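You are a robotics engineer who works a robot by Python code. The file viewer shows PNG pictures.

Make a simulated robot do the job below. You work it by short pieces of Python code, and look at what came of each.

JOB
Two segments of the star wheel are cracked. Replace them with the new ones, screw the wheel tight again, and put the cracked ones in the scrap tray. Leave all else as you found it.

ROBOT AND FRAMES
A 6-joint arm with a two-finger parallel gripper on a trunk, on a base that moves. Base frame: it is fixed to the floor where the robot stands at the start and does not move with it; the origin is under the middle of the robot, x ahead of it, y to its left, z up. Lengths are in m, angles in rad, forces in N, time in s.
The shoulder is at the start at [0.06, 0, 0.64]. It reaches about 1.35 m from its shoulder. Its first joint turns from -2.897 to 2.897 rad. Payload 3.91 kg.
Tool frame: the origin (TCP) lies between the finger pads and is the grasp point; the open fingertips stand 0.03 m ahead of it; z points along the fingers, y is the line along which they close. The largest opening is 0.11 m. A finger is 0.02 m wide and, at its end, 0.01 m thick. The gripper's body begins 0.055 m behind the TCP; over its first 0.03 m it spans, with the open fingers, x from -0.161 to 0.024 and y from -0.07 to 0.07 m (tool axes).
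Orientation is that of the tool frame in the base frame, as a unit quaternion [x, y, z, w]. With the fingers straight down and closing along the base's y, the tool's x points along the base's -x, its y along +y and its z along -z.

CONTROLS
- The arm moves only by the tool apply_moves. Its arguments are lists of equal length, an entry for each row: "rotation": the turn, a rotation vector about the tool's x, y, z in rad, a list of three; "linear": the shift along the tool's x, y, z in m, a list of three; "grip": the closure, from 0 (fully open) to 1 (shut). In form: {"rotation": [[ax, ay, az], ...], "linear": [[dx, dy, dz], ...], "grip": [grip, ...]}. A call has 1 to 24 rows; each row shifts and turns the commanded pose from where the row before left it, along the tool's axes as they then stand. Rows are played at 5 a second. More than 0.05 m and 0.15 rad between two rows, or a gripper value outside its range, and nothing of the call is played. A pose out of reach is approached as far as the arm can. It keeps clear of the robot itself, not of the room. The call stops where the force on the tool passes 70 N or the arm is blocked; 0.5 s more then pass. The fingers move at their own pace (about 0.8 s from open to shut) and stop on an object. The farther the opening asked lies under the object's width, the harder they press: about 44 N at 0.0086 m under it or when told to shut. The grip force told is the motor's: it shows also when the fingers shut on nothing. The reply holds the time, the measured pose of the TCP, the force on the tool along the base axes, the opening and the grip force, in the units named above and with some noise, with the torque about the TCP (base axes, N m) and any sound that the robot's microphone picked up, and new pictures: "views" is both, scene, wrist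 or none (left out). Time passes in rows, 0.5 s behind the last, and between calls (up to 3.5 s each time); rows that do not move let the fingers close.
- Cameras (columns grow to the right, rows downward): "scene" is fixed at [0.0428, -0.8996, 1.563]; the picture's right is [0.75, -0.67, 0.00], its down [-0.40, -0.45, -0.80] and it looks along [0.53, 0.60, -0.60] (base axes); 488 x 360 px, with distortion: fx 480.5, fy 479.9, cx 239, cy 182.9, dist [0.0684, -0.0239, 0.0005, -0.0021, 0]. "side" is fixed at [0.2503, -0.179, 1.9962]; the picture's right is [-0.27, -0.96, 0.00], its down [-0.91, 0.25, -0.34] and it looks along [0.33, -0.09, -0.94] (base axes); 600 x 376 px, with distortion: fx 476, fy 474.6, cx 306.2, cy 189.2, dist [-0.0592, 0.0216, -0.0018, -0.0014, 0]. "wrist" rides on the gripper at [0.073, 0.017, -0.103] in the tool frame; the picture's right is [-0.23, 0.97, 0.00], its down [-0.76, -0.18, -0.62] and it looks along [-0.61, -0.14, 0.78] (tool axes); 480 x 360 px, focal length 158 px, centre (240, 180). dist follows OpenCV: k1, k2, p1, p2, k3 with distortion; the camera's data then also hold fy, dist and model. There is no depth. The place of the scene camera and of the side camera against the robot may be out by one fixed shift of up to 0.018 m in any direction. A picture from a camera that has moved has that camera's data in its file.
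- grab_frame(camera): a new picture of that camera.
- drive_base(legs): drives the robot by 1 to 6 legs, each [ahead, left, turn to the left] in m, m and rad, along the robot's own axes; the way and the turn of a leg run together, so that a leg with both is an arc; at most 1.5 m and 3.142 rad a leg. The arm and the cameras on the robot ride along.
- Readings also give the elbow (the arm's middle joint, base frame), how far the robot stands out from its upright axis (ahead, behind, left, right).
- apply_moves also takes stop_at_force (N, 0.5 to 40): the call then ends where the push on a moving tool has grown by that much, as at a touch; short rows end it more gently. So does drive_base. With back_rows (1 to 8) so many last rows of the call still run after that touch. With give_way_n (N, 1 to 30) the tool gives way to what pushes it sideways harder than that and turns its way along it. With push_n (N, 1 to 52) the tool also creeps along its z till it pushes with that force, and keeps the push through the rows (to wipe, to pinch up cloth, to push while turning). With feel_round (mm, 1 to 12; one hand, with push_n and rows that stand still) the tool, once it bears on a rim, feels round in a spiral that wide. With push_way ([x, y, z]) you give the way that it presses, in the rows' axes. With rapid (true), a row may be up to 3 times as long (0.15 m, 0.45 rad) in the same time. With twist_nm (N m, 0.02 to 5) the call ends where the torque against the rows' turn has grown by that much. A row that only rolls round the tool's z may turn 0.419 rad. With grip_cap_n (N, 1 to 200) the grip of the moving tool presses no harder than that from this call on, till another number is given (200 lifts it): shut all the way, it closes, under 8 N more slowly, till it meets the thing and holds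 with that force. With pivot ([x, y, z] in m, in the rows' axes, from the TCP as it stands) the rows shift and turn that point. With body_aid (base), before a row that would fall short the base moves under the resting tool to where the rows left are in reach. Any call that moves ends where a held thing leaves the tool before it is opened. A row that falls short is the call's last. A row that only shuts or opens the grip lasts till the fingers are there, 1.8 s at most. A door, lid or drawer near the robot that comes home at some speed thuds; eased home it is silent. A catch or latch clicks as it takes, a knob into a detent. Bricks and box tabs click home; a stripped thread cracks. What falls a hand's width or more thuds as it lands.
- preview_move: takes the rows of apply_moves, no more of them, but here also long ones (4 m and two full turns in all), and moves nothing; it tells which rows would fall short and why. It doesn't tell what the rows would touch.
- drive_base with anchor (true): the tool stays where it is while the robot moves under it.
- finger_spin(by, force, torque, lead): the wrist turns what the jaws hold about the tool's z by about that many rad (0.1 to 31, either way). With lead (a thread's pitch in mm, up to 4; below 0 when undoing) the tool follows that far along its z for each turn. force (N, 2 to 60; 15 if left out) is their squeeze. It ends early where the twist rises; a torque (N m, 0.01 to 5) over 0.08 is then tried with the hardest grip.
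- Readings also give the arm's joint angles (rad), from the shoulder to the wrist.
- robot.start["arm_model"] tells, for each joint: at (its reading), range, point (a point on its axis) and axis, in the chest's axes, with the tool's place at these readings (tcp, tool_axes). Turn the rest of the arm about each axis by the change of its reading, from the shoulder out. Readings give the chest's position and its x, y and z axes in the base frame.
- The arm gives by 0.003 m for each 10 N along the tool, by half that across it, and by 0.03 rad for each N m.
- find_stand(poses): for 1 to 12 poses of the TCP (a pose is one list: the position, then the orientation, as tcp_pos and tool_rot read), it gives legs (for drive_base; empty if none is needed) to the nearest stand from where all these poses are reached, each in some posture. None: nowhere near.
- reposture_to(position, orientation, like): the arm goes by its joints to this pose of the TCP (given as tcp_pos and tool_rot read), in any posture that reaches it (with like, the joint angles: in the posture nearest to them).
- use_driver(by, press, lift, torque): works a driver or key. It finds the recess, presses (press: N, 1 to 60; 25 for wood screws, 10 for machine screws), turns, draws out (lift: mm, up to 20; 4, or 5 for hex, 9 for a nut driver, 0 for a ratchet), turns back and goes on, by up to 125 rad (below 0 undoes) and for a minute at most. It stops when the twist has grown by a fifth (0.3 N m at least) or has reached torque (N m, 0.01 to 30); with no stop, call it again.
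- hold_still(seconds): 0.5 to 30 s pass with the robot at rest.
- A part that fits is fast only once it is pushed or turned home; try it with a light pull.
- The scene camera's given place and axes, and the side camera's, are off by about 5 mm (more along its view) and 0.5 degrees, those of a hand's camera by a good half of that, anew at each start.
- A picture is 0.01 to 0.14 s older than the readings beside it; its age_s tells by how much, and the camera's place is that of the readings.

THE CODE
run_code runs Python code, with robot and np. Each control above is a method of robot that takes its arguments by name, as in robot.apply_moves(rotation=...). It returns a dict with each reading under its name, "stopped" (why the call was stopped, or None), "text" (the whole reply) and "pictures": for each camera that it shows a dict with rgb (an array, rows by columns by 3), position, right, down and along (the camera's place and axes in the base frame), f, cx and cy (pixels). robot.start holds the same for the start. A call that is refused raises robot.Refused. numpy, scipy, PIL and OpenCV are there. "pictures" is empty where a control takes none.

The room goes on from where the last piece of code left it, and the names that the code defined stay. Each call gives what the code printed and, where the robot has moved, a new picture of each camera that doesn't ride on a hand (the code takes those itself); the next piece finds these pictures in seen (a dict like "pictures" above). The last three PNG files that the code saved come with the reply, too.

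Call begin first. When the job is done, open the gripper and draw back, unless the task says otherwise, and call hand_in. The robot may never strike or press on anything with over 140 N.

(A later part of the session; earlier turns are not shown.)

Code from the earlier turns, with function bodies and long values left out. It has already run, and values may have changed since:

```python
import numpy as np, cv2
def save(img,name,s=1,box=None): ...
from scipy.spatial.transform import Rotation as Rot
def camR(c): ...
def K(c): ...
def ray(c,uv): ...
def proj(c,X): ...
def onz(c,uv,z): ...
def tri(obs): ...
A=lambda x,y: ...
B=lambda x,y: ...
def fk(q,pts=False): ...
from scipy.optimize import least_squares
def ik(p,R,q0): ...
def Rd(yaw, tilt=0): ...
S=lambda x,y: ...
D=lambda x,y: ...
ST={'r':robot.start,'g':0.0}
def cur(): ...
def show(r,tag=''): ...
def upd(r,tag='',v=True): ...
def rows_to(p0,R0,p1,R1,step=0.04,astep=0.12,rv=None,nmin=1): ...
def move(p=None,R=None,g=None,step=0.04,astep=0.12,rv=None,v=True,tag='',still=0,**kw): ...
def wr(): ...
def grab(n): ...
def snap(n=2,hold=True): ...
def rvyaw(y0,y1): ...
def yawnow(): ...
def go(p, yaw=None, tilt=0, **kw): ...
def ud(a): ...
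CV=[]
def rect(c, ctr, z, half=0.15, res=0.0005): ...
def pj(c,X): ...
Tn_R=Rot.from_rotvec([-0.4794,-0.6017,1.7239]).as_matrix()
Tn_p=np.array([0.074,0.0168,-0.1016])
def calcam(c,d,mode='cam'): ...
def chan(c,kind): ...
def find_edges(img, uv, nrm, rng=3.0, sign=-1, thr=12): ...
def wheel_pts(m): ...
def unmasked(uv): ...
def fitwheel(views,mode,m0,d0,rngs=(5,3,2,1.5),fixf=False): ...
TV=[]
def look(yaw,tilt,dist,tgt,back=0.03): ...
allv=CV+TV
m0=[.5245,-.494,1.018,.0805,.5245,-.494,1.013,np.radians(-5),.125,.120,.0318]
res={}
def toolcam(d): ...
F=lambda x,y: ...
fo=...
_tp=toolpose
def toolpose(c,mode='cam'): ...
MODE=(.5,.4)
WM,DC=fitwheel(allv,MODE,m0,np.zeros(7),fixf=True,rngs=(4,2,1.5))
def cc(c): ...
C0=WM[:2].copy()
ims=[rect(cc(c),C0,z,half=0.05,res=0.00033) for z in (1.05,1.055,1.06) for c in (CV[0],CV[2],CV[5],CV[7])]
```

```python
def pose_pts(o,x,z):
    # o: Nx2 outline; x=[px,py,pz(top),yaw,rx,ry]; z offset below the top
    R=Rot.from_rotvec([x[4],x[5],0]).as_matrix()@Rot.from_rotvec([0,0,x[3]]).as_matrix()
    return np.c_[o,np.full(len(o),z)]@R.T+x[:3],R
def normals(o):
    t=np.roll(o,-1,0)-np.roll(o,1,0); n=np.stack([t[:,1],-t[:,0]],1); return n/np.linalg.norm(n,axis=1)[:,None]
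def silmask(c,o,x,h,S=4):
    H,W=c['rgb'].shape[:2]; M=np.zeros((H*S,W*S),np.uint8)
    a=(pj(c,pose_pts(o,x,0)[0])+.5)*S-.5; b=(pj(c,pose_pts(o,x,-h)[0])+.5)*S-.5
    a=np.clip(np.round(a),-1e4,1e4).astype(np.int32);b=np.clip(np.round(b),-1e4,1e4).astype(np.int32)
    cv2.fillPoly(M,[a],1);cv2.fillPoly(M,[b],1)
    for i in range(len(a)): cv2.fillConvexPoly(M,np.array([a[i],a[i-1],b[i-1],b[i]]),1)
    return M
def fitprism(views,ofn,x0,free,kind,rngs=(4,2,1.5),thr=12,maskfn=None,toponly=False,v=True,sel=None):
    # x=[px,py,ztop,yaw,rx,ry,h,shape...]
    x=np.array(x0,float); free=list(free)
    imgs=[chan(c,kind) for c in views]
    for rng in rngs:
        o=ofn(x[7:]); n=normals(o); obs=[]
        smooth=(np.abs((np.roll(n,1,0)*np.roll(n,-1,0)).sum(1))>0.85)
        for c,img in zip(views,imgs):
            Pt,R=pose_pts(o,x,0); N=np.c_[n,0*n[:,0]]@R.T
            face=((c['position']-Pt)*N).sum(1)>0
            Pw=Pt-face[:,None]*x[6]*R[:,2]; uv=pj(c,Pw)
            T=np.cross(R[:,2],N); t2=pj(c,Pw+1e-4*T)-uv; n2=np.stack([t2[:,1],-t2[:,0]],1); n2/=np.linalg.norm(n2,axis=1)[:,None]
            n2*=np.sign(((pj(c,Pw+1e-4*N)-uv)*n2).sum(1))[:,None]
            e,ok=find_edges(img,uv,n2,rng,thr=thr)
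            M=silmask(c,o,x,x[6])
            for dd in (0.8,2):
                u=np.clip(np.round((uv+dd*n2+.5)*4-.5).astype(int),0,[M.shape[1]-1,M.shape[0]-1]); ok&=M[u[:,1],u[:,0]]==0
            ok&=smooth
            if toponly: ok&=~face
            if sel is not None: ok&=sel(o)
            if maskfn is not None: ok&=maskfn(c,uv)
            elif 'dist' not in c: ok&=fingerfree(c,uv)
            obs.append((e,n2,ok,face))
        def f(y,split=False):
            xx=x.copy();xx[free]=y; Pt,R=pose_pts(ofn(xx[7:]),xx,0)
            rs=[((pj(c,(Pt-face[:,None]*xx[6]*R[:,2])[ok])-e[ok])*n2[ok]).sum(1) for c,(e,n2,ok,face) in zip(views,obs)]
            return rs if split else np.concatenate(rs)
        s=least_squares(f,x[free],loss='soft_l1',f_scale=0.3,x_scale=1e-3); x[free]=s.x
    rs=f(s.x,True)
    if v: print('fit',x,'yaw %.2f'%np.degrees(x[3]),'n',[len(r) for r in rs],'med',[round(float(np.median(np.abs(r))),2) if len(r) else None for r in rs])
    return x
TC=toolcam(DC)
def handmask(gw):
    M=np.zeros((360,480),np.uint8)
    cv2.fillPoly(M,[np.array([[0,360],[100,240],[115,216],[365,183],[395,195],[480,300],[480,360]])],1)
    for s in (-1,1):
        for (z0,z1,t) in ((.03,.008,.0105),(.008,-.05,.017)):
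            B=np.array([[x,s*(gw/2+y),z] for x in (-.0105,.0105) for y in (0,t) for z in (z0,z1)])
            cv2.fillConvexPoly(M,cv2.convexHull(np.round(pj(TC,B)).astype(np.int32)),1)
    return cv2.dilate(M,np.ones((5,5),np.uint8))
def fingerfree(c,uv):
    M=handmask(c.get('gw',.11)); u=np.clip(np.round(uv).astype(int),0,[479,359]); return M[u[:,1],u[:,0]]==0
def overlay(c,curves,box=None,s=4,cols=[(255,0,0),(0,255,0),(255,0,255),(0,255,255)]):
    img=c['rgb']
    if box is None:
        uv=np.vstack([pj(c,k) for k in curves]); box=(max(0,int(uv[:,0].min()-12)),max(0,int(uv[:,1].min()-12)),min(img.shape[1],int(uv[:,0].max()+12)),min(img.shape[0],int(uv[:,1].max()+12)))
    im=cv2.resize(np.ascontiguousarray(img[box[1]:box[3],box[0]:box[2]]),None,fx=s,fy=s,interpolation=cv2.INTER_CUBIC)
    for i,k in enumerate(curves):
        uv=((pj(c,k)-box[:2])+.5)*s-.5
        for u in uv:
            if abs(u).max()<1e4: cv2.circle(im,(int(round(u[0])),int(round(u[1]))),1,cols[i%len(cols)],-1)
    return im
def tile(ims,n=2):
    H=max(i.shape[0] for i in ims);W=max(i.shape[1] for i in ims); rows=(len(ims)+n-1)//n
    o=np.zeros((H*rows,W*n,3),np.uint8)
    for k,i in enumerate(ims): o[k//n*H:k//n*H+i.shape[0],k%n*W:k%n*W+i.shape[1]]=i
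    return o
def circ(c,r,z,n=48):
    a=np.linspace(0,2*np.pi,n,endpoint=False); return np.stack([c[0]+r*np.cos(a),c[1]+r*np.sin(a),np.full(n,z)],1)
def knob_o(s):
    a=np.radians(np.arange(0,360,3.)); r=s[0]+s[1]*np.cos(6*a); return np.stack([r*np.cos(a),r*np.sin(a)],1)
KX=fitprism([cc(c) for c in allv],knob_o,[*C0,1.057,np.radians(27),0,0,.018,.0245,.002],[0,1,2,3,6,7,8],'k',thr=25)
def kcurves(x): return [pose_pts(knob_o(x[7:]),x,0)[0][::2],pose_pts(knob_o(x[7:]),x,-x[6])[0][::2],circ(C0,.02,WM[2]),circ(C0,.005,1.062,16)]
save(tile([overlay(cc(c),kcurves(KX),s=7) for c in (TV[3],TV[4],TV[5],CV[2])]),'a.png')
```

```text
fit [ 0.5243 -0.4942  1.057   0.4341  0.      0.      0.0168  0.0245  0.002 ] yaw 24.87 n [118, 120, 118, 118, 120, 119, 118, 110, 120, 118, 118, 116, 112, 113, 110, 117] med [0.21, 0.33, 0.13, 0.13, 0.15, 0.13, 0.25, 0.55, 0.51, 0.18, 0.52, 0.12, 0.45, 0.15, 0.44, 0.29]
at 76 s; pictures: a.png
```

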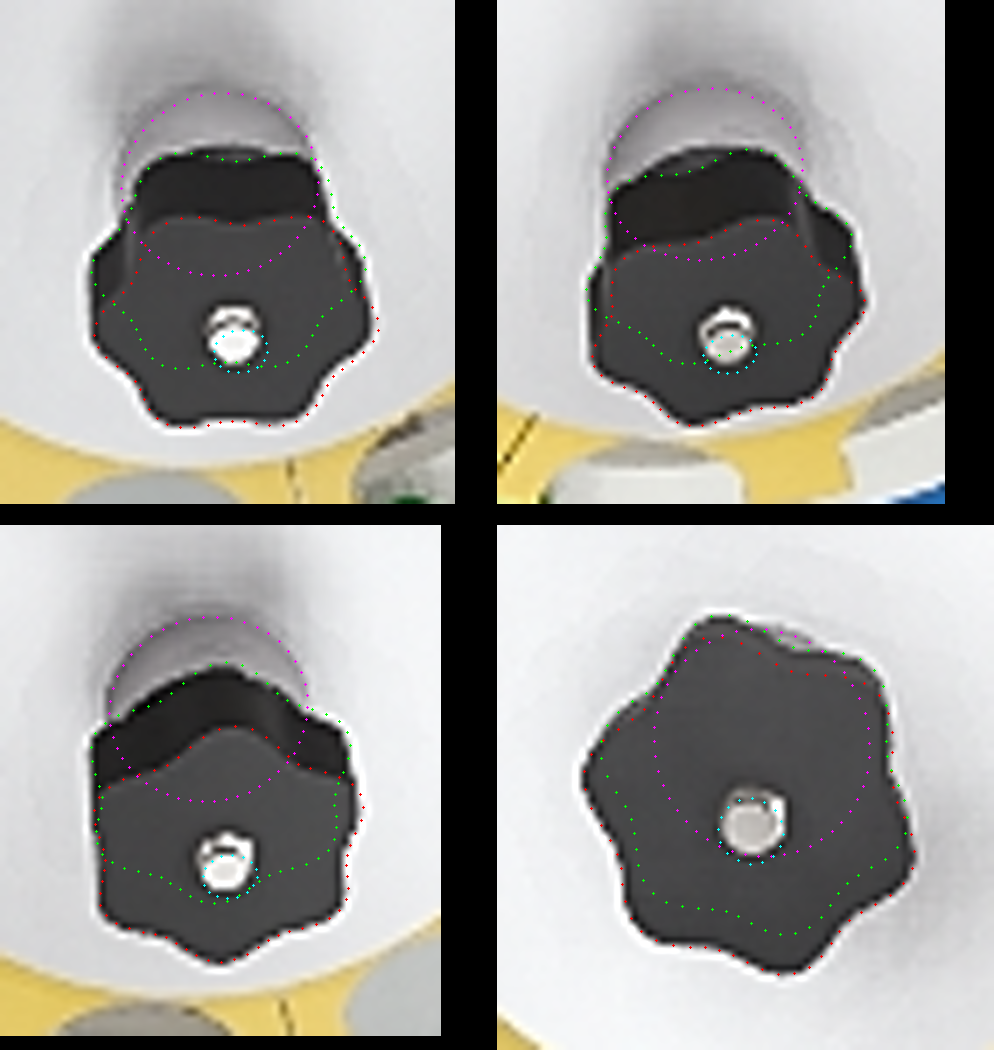

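```python
go([0.53,-0.25,1.16],130,v=False)
go([*C0,1.125],84.9); go([*C0,1.125],84.9,v=False)
def relpose(c):
    # tool shift that explains the picture of the wheel (orientation as read)
    k=cc(c); x=fitprism([k],knob_o,KX,[0,1],'k',thr=25,v=False,rngs=(3,1.5))
    p,R=toolpose(c,MODE); return p-(x[:3]-KX[:3])
log=[]
cmd=np.zeros(3)
for d in [(0,0,0),(.0003,0,0),(.0003,0,0),(.0003,0,0),(.001,0,0),(-.0005,0,0),(-.0005,0,0),(0,.0005,0),(0,.0005,0),(0,-.002,0),(0,0,-.005),(0,0,-.01),(0,0,.015)]:
    R=cur()[1]; upd(robot.apply_moves(rotation=[[0,0,0]],linear=[(R.T@np.array(d)).tolist()],grip=[0]),v=False); cmd+=d
    c=snap(); o=np.r_[C0,1.125]
    print('cmd',np.round(cmd*1e3,1),'tcp',np.round((toolpose(c,'tcp')[0]-o)*1e3,1),'cam',np.round((toolpose(c,'cam')[0]-o)*1e3,1),'img',np.round((relpose(c)-o)[:2]*1e3,2),np.round(Rot.from_matrix(toolpose(c,MODE)[1]@Rd(84.9).T).as_rotvec()*1e3,1))
```

```text
t 81.0 p [0.523, -0.4934, 1.1266] yaw 85.2 z [-0.004 -0.001 -1.   ] F [-0.1, 0.2, 0.5] T [-0.04, 0.03, 0.01] w 0.11 gf 0.0 stop None ["joints allow a turn about the tool's z of: [2.094, -3.84]"]
cmd [0. 0. 0.] tcp [ 0.6  0.1 -0.3] cam [ 1.  -0.5 -1.2] img [ 0.88 -0.2 ] [-3.5 -4.5 -4.2]
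cmd [0.3 0.  0. ] tcp [ 0.6  0.1 -0.3] cam [ 1.  -0.5 -1.2] img [ 0.88 -0.23] [-3.5 -4.5 -4.1]
cmd [0.6 0.  0. ] tcp [ 0.6  0.1 -0.3] cam [ 1.  -0.5 -1.2] img [ 0.88 -0.23] [-3.5 -4.5 -4.1]
cmd [0.9 0.  0. ] tcp [ 1.  -0.4  0.2] cam [ 1.4 -1.  -0.7] img [ 1.22 -0.71] [-3.5 -4.5 -4.1]
cmd [1.9 0.  0. ] tcp [ 2.2  0.5 -0.2] cam [ 3.  -0.1 -1.2] img [ 2.51 -0.76] [-3.8 -4.5 -4.3]
cmd [1.4 0.  0. ] tcp [ 2.2  0.4 -0.1] cam [ 3.  -0.2 -1.1] img [ 2.62 -0.96] [-3.8 -4.5 -4.3]
cmd [0.9 0.  0. ] tcp [0.8 0.4 0.5] cam [1.  0.5 1.3] img [ 1.09 -0.53] [-3.6 -4.4 -4.8]
cmd [0.9 0.5 0. ] tcp [0.8 0.4 0.4] cam [1.  0.4 1.2] img [ 1.09 -0.55] [-3.6 -4.4 -4.8]
cmd [0.9 1.  0. ] tcp [ 0.   1.7 -1.4] cam [ 2.2  0.3 -0.8] img [ 0.78 -0.11] [-3.2 -4.4 -4. ]
cmd [ 0.9 -1.   0. ] tcp [ 1.8 -1.   0.3] cam [ 1.3 -0.9  0.2] img [ 1.39 -1.65] [-3.5 -4.1 -3.9]
cmd [ 0.9 -1.  -5. ] tcp [ 0.2 -0.3 -5.8] cam [ 1.9 -1.2 -5.5] img [ 1.38 -1.96] [-3.1 -3.2 -3.9]
cmd [  0.9  -1.  -15. ] tcp [  1.1  -1.5 -15.1] cam [  1.2  -1.8 -15.4] img [ 0.87 -1.8 ] [-4.2 -4.3 -4.7]
cmd [ 0.9 -1.   0. ] tcp [-0.5 -0.7 -0.4] cam [ 0.2 -0.9 -0.3] img [ 0.46 -1.48] [-3.5 -4.6 -3.8]
at 95 s; pictures: scene, side
```

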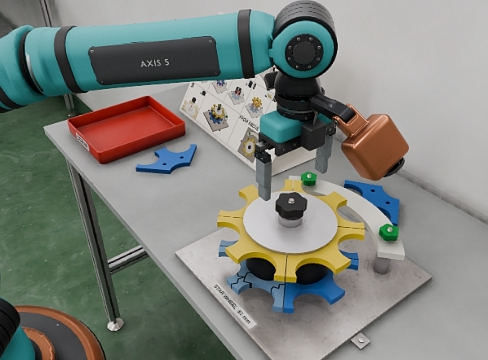

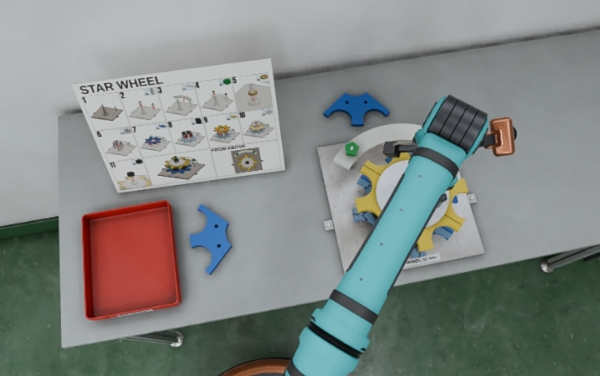

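```python
def meas(c=None):
    if c is None: c=snap(1)
    return toolpose(c,MODE)
def sync(gain=1.,c=None,gr=None):
    p,R=meas(c)
    if gain>=1 or 'pc' not in ST: ST['pc'],ST['Rc']=p.copy(),R.copy(); return
    gr=gain if gr is None else gr
    ST['pc']=ST['pc']+gain*(p-ST['pc']); ST['Rc']=ST['Rc']@Rot.from_rotvec(gr*Rot.from_matrix(ST['Rc'].T@R).as_rotvec()).as_matrix()
def move(p=None,R=None,g=None,step=0.04,astep=0.12,rv=None,v=True,tag='',still=0,**kw):
    p0,R0=ST['pc'],ST['Rc']
    p=p0 if p is None else np.array(p,float); R=R0 if R is None else R
    if g is not None: ST['g']=g
    rot,lin=rows_to(p0,R0,p,R,step,astep,rv)
    rot+=[[0,0,0]]*still; lin+=[[0,0,0]]*still
    for i in range(0,len(rot),24):
        r=robot.apply_moves(rotation=rot[i:i+24],linear=lin[i:i+24],grip=[ST['g']]*len(rot[i:i+24]),**kw)
        upd(r,tag,v and (i+24>=len(rot)) or bool(r['stopped']))
        if r['stopped']: break
    if r['stopped'] or any(k in kw for k in ('push_n','give_way_n')): sync(1.); ST['r']['stopped']=r['stopped']
    else:
        ST['pc'],ST['Rc']=p.copy(),R.copy()
        e=np.linalg.norm(np.array(r['tcp_pos'])-p)
        if e>0.006: print('!! off by',e, r['text'])
    return r
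def go(p,yaw=None,tilt=0,**kw):
    if yaw is None: yaw=ST['yaw']
    R=Rd(yaw,tilt); p=np.array(p,float)
    if abs(yaw-ST['yaw'])>150:
        ym=(yaw+ST['yaw'])/2; r=move((ST['pc']+p)/2,Rd(ym,tilt),**{**kw,'v':False}); ST['yaw']=ym
        if r['stopped']: return r
    ST['yaw']=yaw
    return move(p,R,**kw)
def precise(p,yaw=None,tilt=0,gains=(.7,.4),**kw):
    r=go(p,yaw,tilt,v=False,**kw)
    for gn in gains:
        if r['stopped']: return r
        sync(gn,gr=min(1,gn+.2)); r=go(p,yaw,tilt,v=False)
    return r
def G(w): return float(np.clip(1-w/0.11,0,1))
def show(r,tag=''):
    R=Rot.from_quat(r['tool_rot']).as_matrix()
    extra=[l for l in r['text'].split('\n') if not any(l.startswith(k) for k in ['time','tcp_pos','tool_rot','ft_force','torque','grip_','joint a','joints allow','elbow','robot x','stands','chest'])]
    print(tag,'t',r['time'],'p',r['tcp_pos'],'yaw %.1f'%np.degrees(np.arctan2(R[1,0],R[0,0])),'z',np.round(R[:2,2],3),'F',r['ft_force'],'T',r['torque'],'w',r['grip_width'],'gf',r['grip_force'],'stop',r['stopped'],extra)
ST['pc']=np.r_[C0,1.125]+np.array([.0009,-.001,0])+np.array([.0003,-.0004,-.0003]); ST['Rc']=Rot.from_rotvec([-.0035,-.0044,-.0041]).as_matrix()@Rd(84.9)
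precise([*C0,1.105],24.9,g=G(.072))
go([*C0,1.069],stop_at_force=6,step=.01)
c=snap(); k=cc(c); x=fitprism([k],knob_o,KX,[0,1,3],'k',thr=25,maskfn=lambda c,uv:fingerfree(c,uv)&(uv[:,1]<175))
p,R=meas(c); print('knob in tool',R.T@(x[:3]-p))
save(overlay(k,kcurves(x),box=(140,80,340,240),s=5),'a.png')
```

```text
t 101.8 p [0.5238, -0.494, 1.0674] yaw 25.0 z [0.006 0.001] F [0.3, -0.7, 0.0] T [0.0, 0.02, -0.03] w 0.0719 gf 0.0 stop None []
fit [ 0.5243 -0.4941  1.057   0.4402  0.      0.      0.0168  0.0245  0.002 ] yaw 25.22 n [67] med [0.14]
knob in tool [ 0.0003 -0.001   0.0106]
at 102 s; pictures: scene, side, a.png
```

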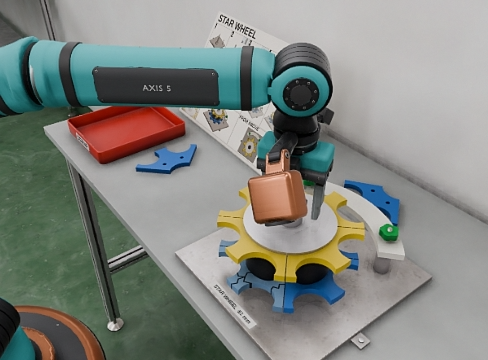

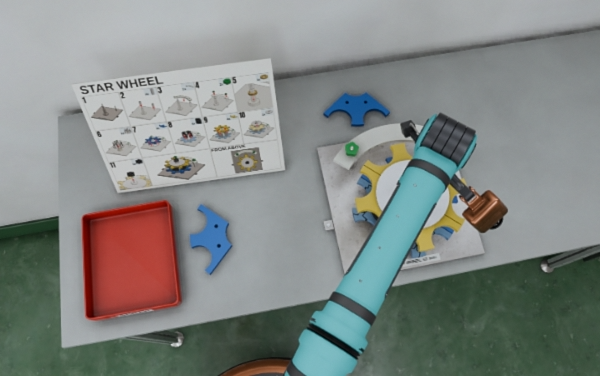

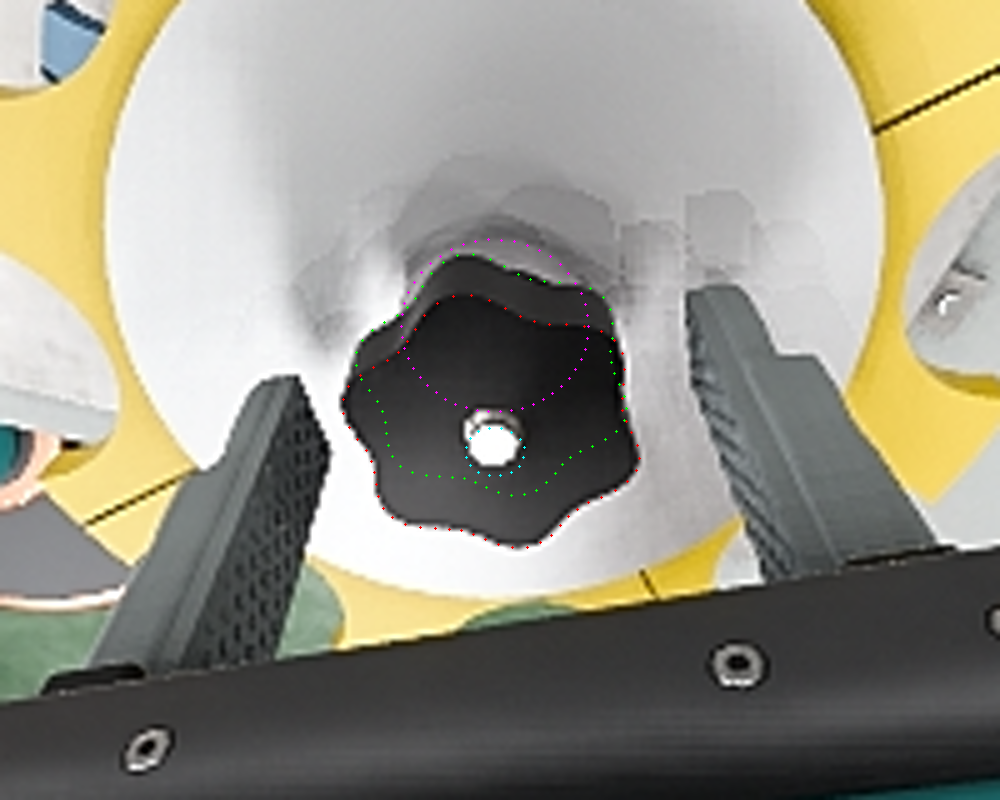

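```python
move(g=1,still=6,tag='grip')
for i in range(6):
    r=go(ST['pc']+[0,0,0.00004],ST['yaw']+5,astep=.05,still=1,tag='turn')
    if r['stopped'] or abs(r['torque'][2])>3.5: break
c=snap(); save(c,'a.png',2)
```

```text
grip t 104.1 p [0.5236, -0.4935, 1.067] yaw 25.0 z [0.004 0.001] F [0.2, 1.6, 1.4] T [-0.17, 0.03, 0.05] w 0.0516 gf 43.9 stop None ['mean force: [-0.91, 1.65, 0.84]']
turn t 105.0 p [0.5235, -0.4935, 1.0671] yaw 29.8 z [0.003 0.003] F [-2.7, 3.1, 0.1] T [-0.21, 0.07, -0.13] w 0.0516 gf 43.9 stop None []
turn t 105.9 p [0.5246, -0.4927, 1.069] yaw 34.6 z [0.002 0.001] F [-2.5, 2.5, -0.1] T [-0.19, 0.02, -0.08] w 0.0516 gf 44.0 stop None []
turn t 106.8 p [0.5246, -0.4927, 1.069] yaw 39.6 z [0.003 0.003] F [-3.5, 3.7, 0.0] T [0.15, -0.01, -0.11] w 0.0516 gf 43.6 stop None []
turn t 107.6 p [0.5246, -0.4927, 1.069] yaw 44.6 z [0.001 0.003] F [-2.6, 4.3, 1.0] T [-0.21, -0.17, -0.1] w 0.0516 gf 43.5 stop None []
turn t 108.4 p [0.5246, -0.4927, 1.069] yaw 49.8 z [0.002 0.005] F [-1.5, 2.3, 0.3] T [-0.09, -0.03, -0.14] w 0.0516 gf 44.0 stop None []
turn t 109.2 p [0.5245, -0.4927, 1.069] yaw 54.9 z [0.001 0.003] F [-2.0, 2.8, -1.0] T [-0.16, -0.13, -0.1] w 0.0516 gf 44.0 stop None []
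at 110 s; pictures: scene, side, a.png
```

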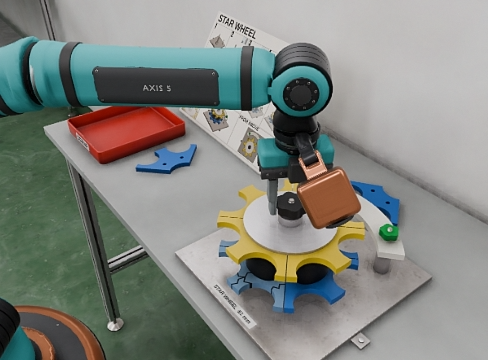

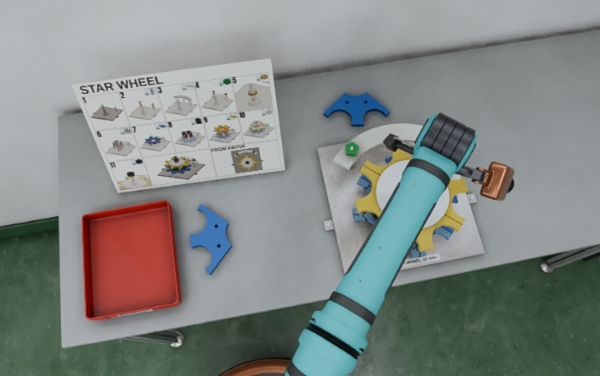

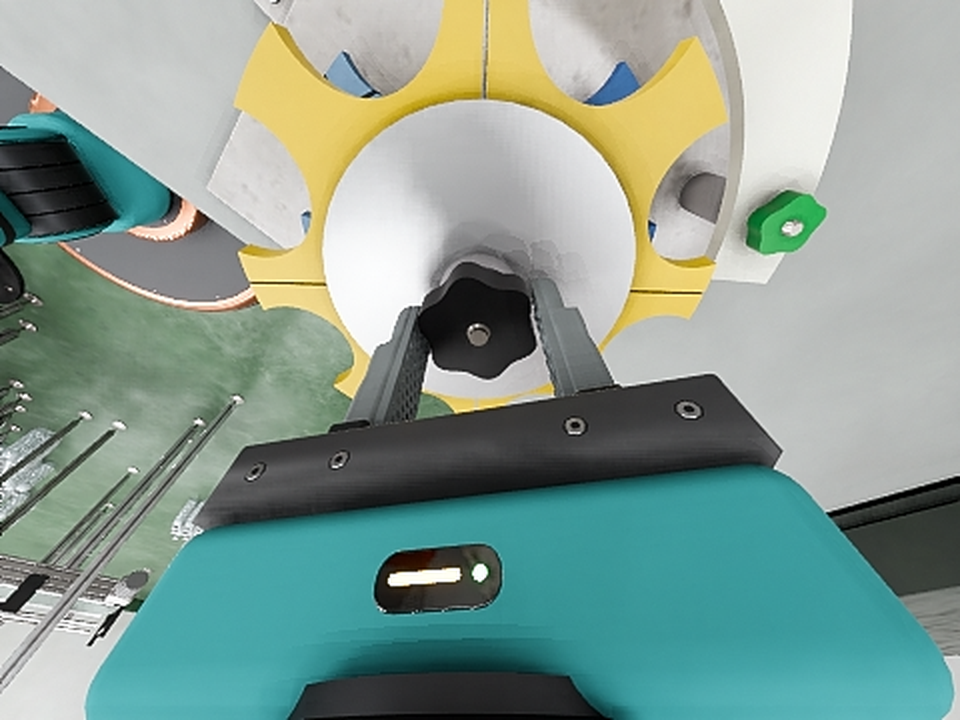

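```python
def mf(s=1.0):
    r=robot.hold_still(seconds=s); upd(r,v=False); return np.array(r['mean force']) if 'mean force' in r else np.array(r['ft_force'])
def spin(dyaw,dz,astep=.2,**kw):
    y1=ST['yaw']+dyaw; R=Rot.from_rotvec([0,0,np.radians(dyaw)]).as_matrix()@ST['Rc']
    r=move(ST['pc']+[0,0,dz],R,rv=np.array([0,0,-np.radians(dyaw)]),astep=astep if abs(dz)<1e-9 else min(astep,.149),**kw)
    if r['stopped']:
        y=yawnow(); ym=ST['yaw']+dyaw/2; ST['yaw']=y+360*np.round((ym-y)/360)
    else: ST['yaw']=y1
    return r
move(ST['pc']+[-.0003,.0004,0],v=False); print(mf())
turned=30
for i in range(4):
    r=spin(60,.0015/6); turned+=60
    if r['stopped']: break
print(turned,mf())
move(g=G(.072),still=4,v=False)
KV=[]
for i in range(3):
    KV.append(cc(snap())); spin(-100,0,astep=.3,v=False)
KV.append(cc(snap()))
km=lambda c,uv:fingerfree(c,uv)&(uv[:,1]<178)
x=fitprism(KV,knob_o,np.r_[KX[:3],KX[3]+np.radians(turned),KX[4:]],[0,1,2,3],'k',thr=25,maskfn=km)
print(ST['yaw'],ST['pc'])
```

```text
[-2.27  2.95  0.  ]
 t 113.2 p [0.5242, -0.4926, 1.0693] yaw 114.7 z [-0.001  0.003] F [-2.0, 1.5, 0.0] T [0.02, 0.45, -0.07] w 0.0516 gf 44.0 stop None []
 t 115.3 p [0.5237, -0.4938, 1.069] yaw 174.7 z [-0.002  0.   ] F [-4.7, -2.4, 0.3] T [0.25, 0.15, -0.02] w 0.0516 gf 43.5 stop None []
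 t 117.4 p [0.5239, -0.4942, 1.0693] yaw -125.1 z [-0.002 -0.001] F [-3.5, -3.0, -0.1] T [-0.02, -0.25, -0.06] w 0.0516 gf 43.8 stop None []
 t 119.5 p [0.5241, -0.4953, 1.0685] yaw -65.3 z [ 0. -0.] F [-0.2, -5.1, 0.9] T [-0.15, 0.03, -0.05] w 0.0516 gf 44.0 stop None []
270 [-1.15 -4.48  1.25]
fit [ 0.5246 -0.4941  1.0577  5.1533  0.      0.      0.0168  0.0245  0.002 ] yaw 295.26 n [69, 76, 69, 74] med [0.39, 0.26, 0.34, 0.27]
-5.100000000000023 [ 0.5241 -0.4938  1.0702]
at 130 s; pictures: scene, side
```

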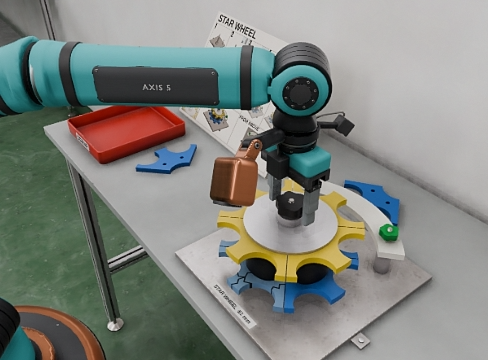

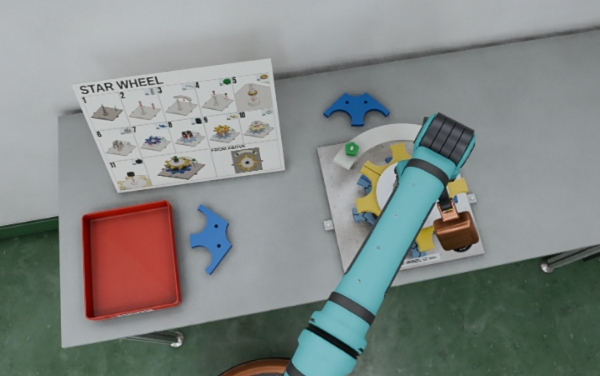

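```python
PITCH=.0015
def unstroke():
    global turned
    move(g=1,still=5,v=False)
    r=spin(300,PITCH*300/360,v=False); turned+=300
    if r['stopped']: return 'stop'
    f0=mf(.6); T=ST['r']['torque']
    move(ST['pc']+[0,0,.003],step=.001,v=False); f1=mf(.8)
    print('turned',turned,'z',round(ST['pc'][2]-.003,4),'F',f0,'T',T,'pull',f1)
    if f1[2]>-3: return 'free'
    move(ST['pc']-[0,0,.003],v=False)
    move(g=G(.072),still=3,v=False)
    KV=[cc(snap(1))]
    for i in range(2):
        spin(-150,0,astep=.3,v=False); KV.append(cc(snap(1)))
    x=fitprism(KV,knob_o,np.r_[KX[:2],KX[2]+PITCH*turned/360,KX[3]+np.radians(turned),KX[4:]],[0,1,2,3],'k',thr=25,maskfn=km,v=False)
    print('   knob',x[:3],'angle',np.degrees(x[3]-KX[3]))
    return 'on'
for i in range(4):
    s=unstroke()
    if s!='on': break
print(s); c=snap(); save(c,'a.png',2)
```

```text
turned 570 z 1.0715 F [-0.13 -4.14  4.45] T [-0.21, 0.15, -0.03] pull [-1.52 -2.94 -3.22]
   knob [ 0.5248 -0.4945  1.0586] angle 570.6445183062842
turned 870 z 1.0727 F [-1.32 -4.68  4.5 ] T [-0.03, -0.02, -0.1] pull [ 1.03 -1.89 -3.65]
   knob [ 0.5247 -0.4943  1.0606] angle 870.8456079734168
turned 1170 z 1.074 F [ 0.27 -4.41  4.4 ] T [0.01, 0.02, -0.09] pull [-1.55 -3.42 -2.71]
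free
at 183 s; pictures: scene, side, a.png
```

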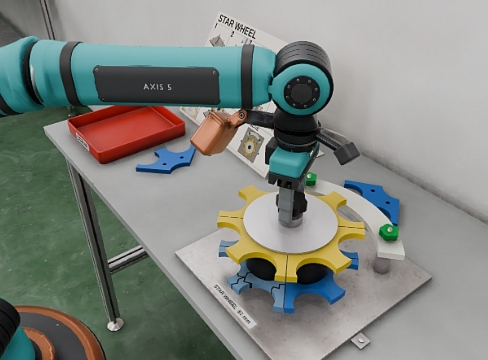

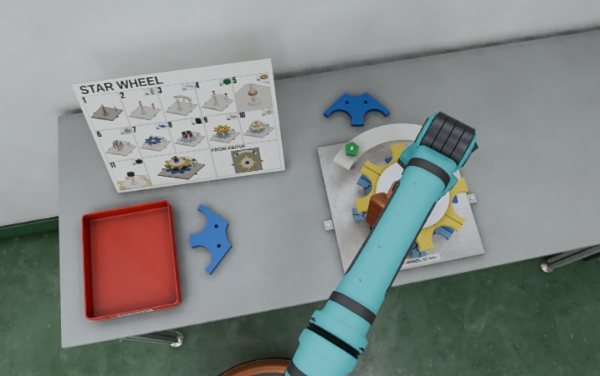

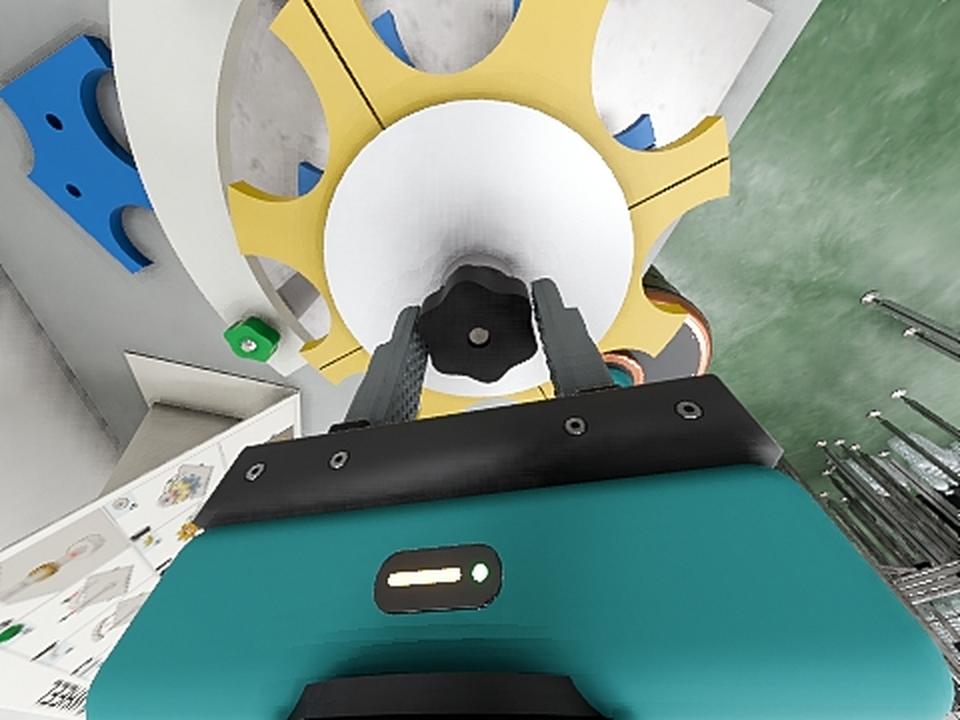

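```python
move(ST['pc']+[0,0,.0015],v=False); print(mf(.8))
def regrip():
    move(g=G(.072),still=3,v=False)
    KV=[cc(snap(1))]
    for i in range(2):
        spin(-150,0,astep=.3,v=False); KV.append(cc(snap(1)))
    x=fitprism(KV,knob_o,np.r_[KX[:2],KX[2]+PITCH*turned/360,KX[3]+np.radians(turned),KX[4:]],[0,1,2,3],'k',thr=25,maskfn=km,v=False)
    print('   knob',x[:3],'angle',np.degrees(x[3]-KX[3]))
def unstroke():
    global turned
    move(g=1,still=5,v=False); fa=mf(.6)
    r=spin(300,PITCH*300/360,v=False); turned+=300
    if r['stopped']: return 'stop'
    f0=mf(.6); T=ST['r']['torque']
    move(ST['pc']+[0,0,.0045],step=.001,v=False); f1=mf(.8)
    print('turned',turned,'z',round(ST['pc'][2]-.0045,4),'F',fa,f0,'T',T,'pull',f1)
    if f1[2]>-3: return 'free'
    move(ST['pc']-[0,0,.0045],v=False); regrip()
    return 'on'
if mf(.8)[2]<-4:
    move(ST['pc']-[0,0,.0045],v=False); regrip()
    for i in range(5):
        s=unstroke()
        if s!='on': break
print(s); c=snap(); save(c,'a.png',4,(140,80,340,240))
```

```text
!! off by 0.007400151198267126 time: 183.5
tcp_pos: [0.5253, -0.4935, 1.0712]
tool_rot: [0.84, -0.542, 0.0, 0.001]
ft_force: [-1.6, -3.7, -4.5]
torque: [-0.03, -0.04, -0.06]
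grip_width: 0.0514
grip_force: 43.6
joint angles: [0.817, 0.138, 0.0, 1.412, -0.002, 1.588, -2.813]
elbow: [0.1453, -0.0957, 1.2204]
joints allow a turn about the tool's z of: [5.76, -0.175]
robot x, y, heading: [0.0, -0.0003, -0.004]
stands out: [0.586, 0.305, 0.305, 0.592]
chest position: [0.0623, -0.0018, 0.6395]
chest axes: [[1.0, 0.0, -0.0028], [0.0, 1.0, 0.0025], [0.0028, -0.0025, 1.0]]
[-1.49 -3.44 -4.86]
   knob [ 0.5238 -0.4939  1.061 ] angle 1170.3224734534801
!! off by 0.006160040861533001 time: 204.5
tcp_pos: [0.5246, -0.4949, 1.0692]
tool_rot: [0.841, -0.541, 0.0, 0.001]
ft_force: [0.7, -0.8, 4.0]
torque: [-0.01, -0.07, -0.03]
grip_width: 0.0511
grip_force: 43.5
joint angles: [0.817, 0.138, 0.0, 1.414, -0.002, 1.587, -2.815]
elbow: [0.1496, -0.0937, 1.2216]
joints allow a turn about the tool's z of: [5.76, -0.175]
robot x, y, heading: [0.0, -0.0002, -0.004]
stands out: [0.585, 0.305, 0.305, 0.592]
chest position: [0.0622, -0.0013, 0.6395]
chest axes: [[1.0, 0.0001, -0.0027], [-0.0001, 1.0, 0.0019], [0.0027, -0.0019, 1.0]]
!! off by 0.007606576032742061 time: 206.4
tcp_pos: [0.5248, -0.4945, 1.0722]
tool_rot: [0.84, -0.542, -0.001, 0.001]
ft_force: [-0.6, -0.2, -1.2]
torque: [-0.04, 0.0, -0.03]
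grip_width: 0.0511
grip_force: 43.8
joint angles: [0.817, 0.14, 0.0, 1.407, -0.002, 1.593, -2.812]
elbow: [0.1461, -0.0909, 1.2185]
joints allow a turn about the tool's z of: [5.76, -0.175]
robot x, y, heading: [0.0, -0.0003, -0.004]
stands out: [0.586, 0.305, 0.305, 0.592]
chest position: [0.0623, -0.0015, 0.6395]
chest axes: [[1.0, 0.0001, -0.0028], [-0.0001, 1.0, 0.002], [0.0028, -0.002, 1.0]]
turned 1470 z 1.0752 F [ 2.31 -1.85  1.6 ] [ 0.98 -0.42  4.13] T [-0.07, 0.0, -0.04] pull [-0.13  0.19 -0.67]
free
at 208 s; pictures: scene, side, a.png
```

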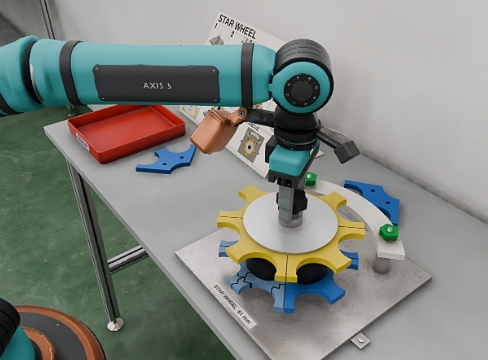

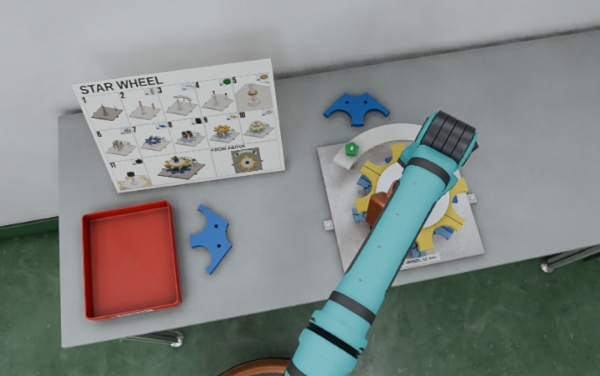

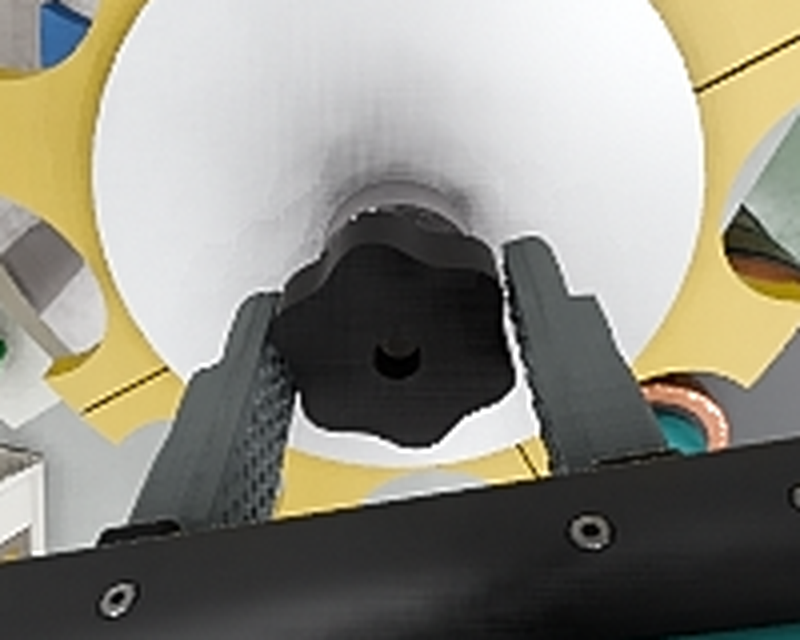

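```python
def rows_to(p0,R0,p1,R1,step=0.04,astep=0.12,rv=None,nmin=1):
    if rv is None: rv=Rot.from_matrix(R0.T@R1).as_rotvec()
    n=int(max(nmin,np.ceil(np.linalg.norm(p1-p0)/step-1e-6),np.ceil(np.linalg.norm(rv)/astep-1e-6)))
    rot=[];lin=[];R=R0.copy();p=p0.copy()
    for i in range(n):
        pt=p0+(p1-p0)*(i+1)/n; Rt=R0@Rot.from_rotvec(rv*(i+1)/n).as_matrix()
        l=np.round(R.T@(pt-p),4); a=np.round(Rot.from_matrix(R.T@Rt).as_rotvec(),3)
        lin.append(l.tolist());rot.append(a.tolist()); p=p+R@l; R=R@Rot.from_rotvec(a).as_matrix()
    return rot,lin
c=snap(); sync(1.,c); print(ST['pc'])
r=move(ST['pc']+[0,0,.035],step=.005,stop_at_force=6)
c=snap(); save(c,'a.png',4,(140,60,340,240)); print(mf(1))
r=move(ST['pc']+[0,0,.03])
save(grab('scene'),'b.png',8,(240,110,350,250))
for P_ in [(0.44,-0.78,.92),(0.6,-0.82,.92),(0.5,-0.9,.92),(0.72,-0.78,.92),(0.82,-0.48,.92)]:
    print(P_,*ik(np.array(P_),Rd(130),ST['r']['joint angles']))
```

```text
[ 0.5251 -0.4942  1.0726]
 t 210.1 p [0.5241, -0.4932, 1.107] yaw -65.7 z [-0.003 -0.001] F [0.0, 0.0, -0.9] T [0.0, 0.01, -0.01] w 0.0511 gf 44.2 stop None []
[-0.08  0.01 -0.64]
 t 212.4 p [0.5242, -0.4935, 1.1372] yaw -65.7 z [-0.003 -0.001] F [-0.3, 0.0, -1.1] T [-0.02, -0.03, 0.0] w 0.0511 gf 44.3 stop None []
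(0.44, -0.78, 0.92) [ 1.1179  0.4887  0.      1.1969 -0.0001  1.4558 -0.2452] 7.962199798291973e-16
(0.6, -0.82, 0.92) [ 0.9889  0.7541  0.      0.7464 -0.0001  1.6409 -0.1162] 4.209499285641137e-11
(0.5, -0.9, 0.92) [ 1.1165  0.8204  0.      0.6246 -0.0001  1.6964 -0.2438] 2.7169825931835773e-08
(0.72, -0.78, 0.92) [ 0.8691  0.9079  0.      0.458  -0.0001  1.7755  0.0036] 2.288611315903199e-12
(0.82, -0.48, 0.92) [ 0.564   0.5513  0.      1.0962 -0.0001  1.494   0.3087] 7.300435877029344e-15
at 212 s; pictures: scene, side, a.png, b.png
```

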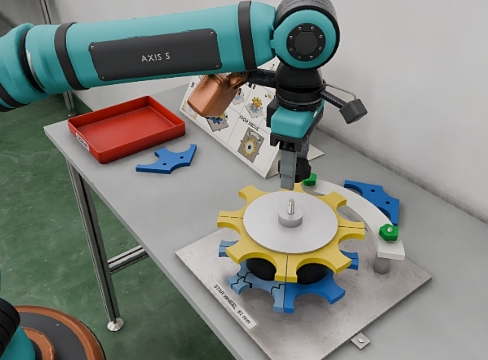

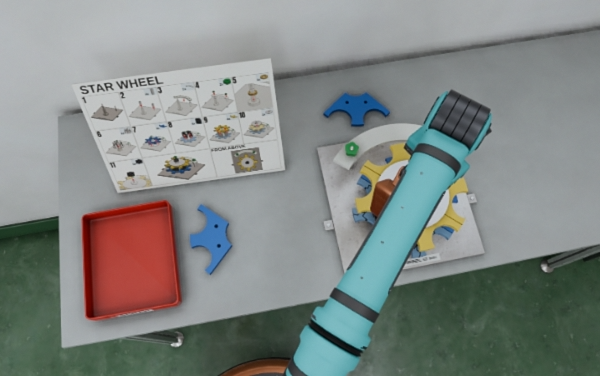

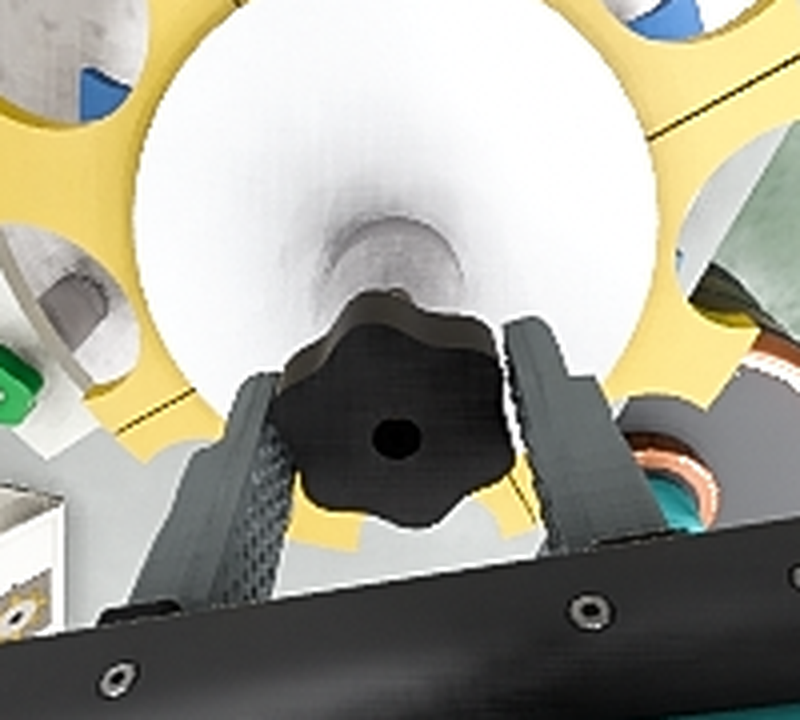

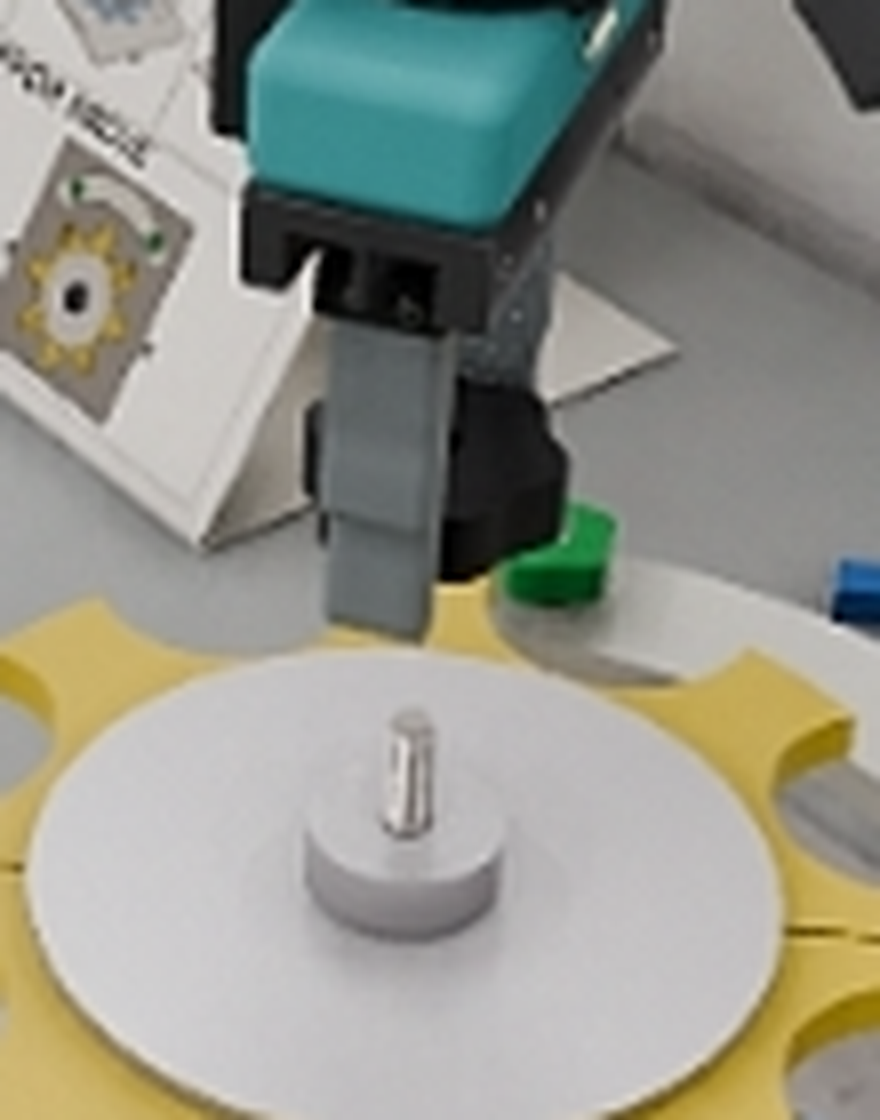

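```python
def clear(p,R,q0=None):
    q,e=ik(np.array(p,float),R,ST['r']['joint angles'] if q0 is None else q0); _,_,pts=fk(q,True)
    ax=(pts[5]-pts[4]); ax/=np.linalg.norm(ax)
    segs=[(pts[1],pts[3],.075),(pts[3],pts[4],.075),(pts[4]-ax*.15,pts[5],.06)]
    S=np.vstack([np.c_[np.linspace(a,b,25),np.full(25,r)] for a,b,r in segs])
    def box(X,lo,hi): return np.linalg.norm(np.maximum(0,np.maximum(lo-X,X-hi)),axis=1)
    X=S[:,:3]; xt=X[:,0]-0.086*(X[:,1]-0.346)
    dt=box(np.c_[xt,X[:,1:]],np.array([.416,-1.5,.84]),np.array([1.02,.35,.885]))-S[:,3]
    rr=np.linalg.norm(X[:,:2]-C0,axis=1)
    dw=np.minimum(np.hypot(np.maximum(0,rr-.125),np.maximum(0,X[:,2]-1.017)),np.hypot(np.maximum(0,rr-.02),np.maximum(0,X[:,2]-1.065)))-S[:,3]
    db=box(X,np.array([.70,-.27,.88]),np.array([.92,.17,1.15]))-S[:,3]
    return dict(err=round(e,4),table=dt.min().round(3),wheel=dw.min().round(3),board=db.min().round(3),q=q.round(2))
for P_,y in [((0.42,-0.76,.915),130),((0.56,-0.80,.93),130),((0.46,-0.82,.93),130),((0.815,-0.48,.917),76),((0.414,-0.484,.96),-5)]:
    print(P_,clear(P_,Rd(y)))
KP=np.array([0.415,-0.755])
go([*KP,1.12],234.9); go([*KP,1.0],114.9); sync(.7); go([*KP,.935],v=False)
r=go([*KP,.90],stop_at_force=4,step=.004); print(mf(.8),ST['pc'])
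c=snap(); save(c,'a.png',2)
```

```text
(0.42, -0.76, 0.915) {'err': np.float64(0.0), 'table': np.float64(0.171), 'wheel': np.float64(0.094), 'board': np.float64(0.391), 'q': array([ 1.13,  0.44,  0.  ,  1.28, -0.  ,  1.42, -0.26])}
(0.56, -0.8, 0.93) {'err': np.float64(0.0), 'table': np.float64(0.096), 'wheel': np.float64(0.044), 'board': np.float64(0.325), 'q': array([ 1.01,  0.65,  0.  ,  0.91, -0.  ,  1.58, -0.14])}
(0.46, -0.82, 0.93) {'err': np.float64(0.0), 'table': np.float64(0.137), 'wheel': np.float64(0.089), 'board': np.float64(0.382), 'q': array([ 1.12,  0.58,  0.  ,  1.03, -0.  ,  1.53, -0.24])}
(0.815, -0.48, 0.917) {'err': np.float64(0.0), 'table': np.float64(0.069), 'wheel': np.float64(0.071), 'board': np.float64(0.056), 'q': array([ 0.57,  0.54,  0.  ,  1.12, -0.  ,  1.48, -5.03])}
(0.414, -0.484, 0.96) {'err': np.float64(0.0), 'table': np.float64(0.22), 'wheel': np.float64(0.075), 'board': np.float64(0.298), 'q': array([ 0.94,  0.01,  0.  ,  1.76, -0.  ,  1.36, -3.99])}
 t 215.0 p [0.4142, -0.7544, 1.1206] yaw -125.2 z [ 0.006 -0.003] F [0.5, 0.3, -1.3] T [0.01, 0.0, 0.01] w 0.0511 gf 44.1 stop None []
 t 219.2 p [0.414, -0.7543, 1.0009] yaw 115.2 z [0.004 0.002] F [0.0, 0.7, -0.7] T [0.0, -0.03, -0.02] w 0.0511 gf 43.6 stop None []
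 t 223.0 p [0.415, -0.7552, 0.9076] yaw 114.7 z [ 0.004 -0.005] F [-0.3, -0.3, -0.1] T [0.0, -0.02, -0.03] w 0.0511 gf 43.8 stop stopped in row 9: the force on the tool changed by as much as was asked; the commanded pose now lies on the row's line, as far along as the tool got ["stopped in row 9: the force on the tool changed by as much as was asked; the commanded pose now lies on the row's line, as far along as the tool got"]
[-0.02  0.32 -0.64] [ 0.415  -0.7547  0.9092]
at 225 s; pictures: scene, side, a.png
```

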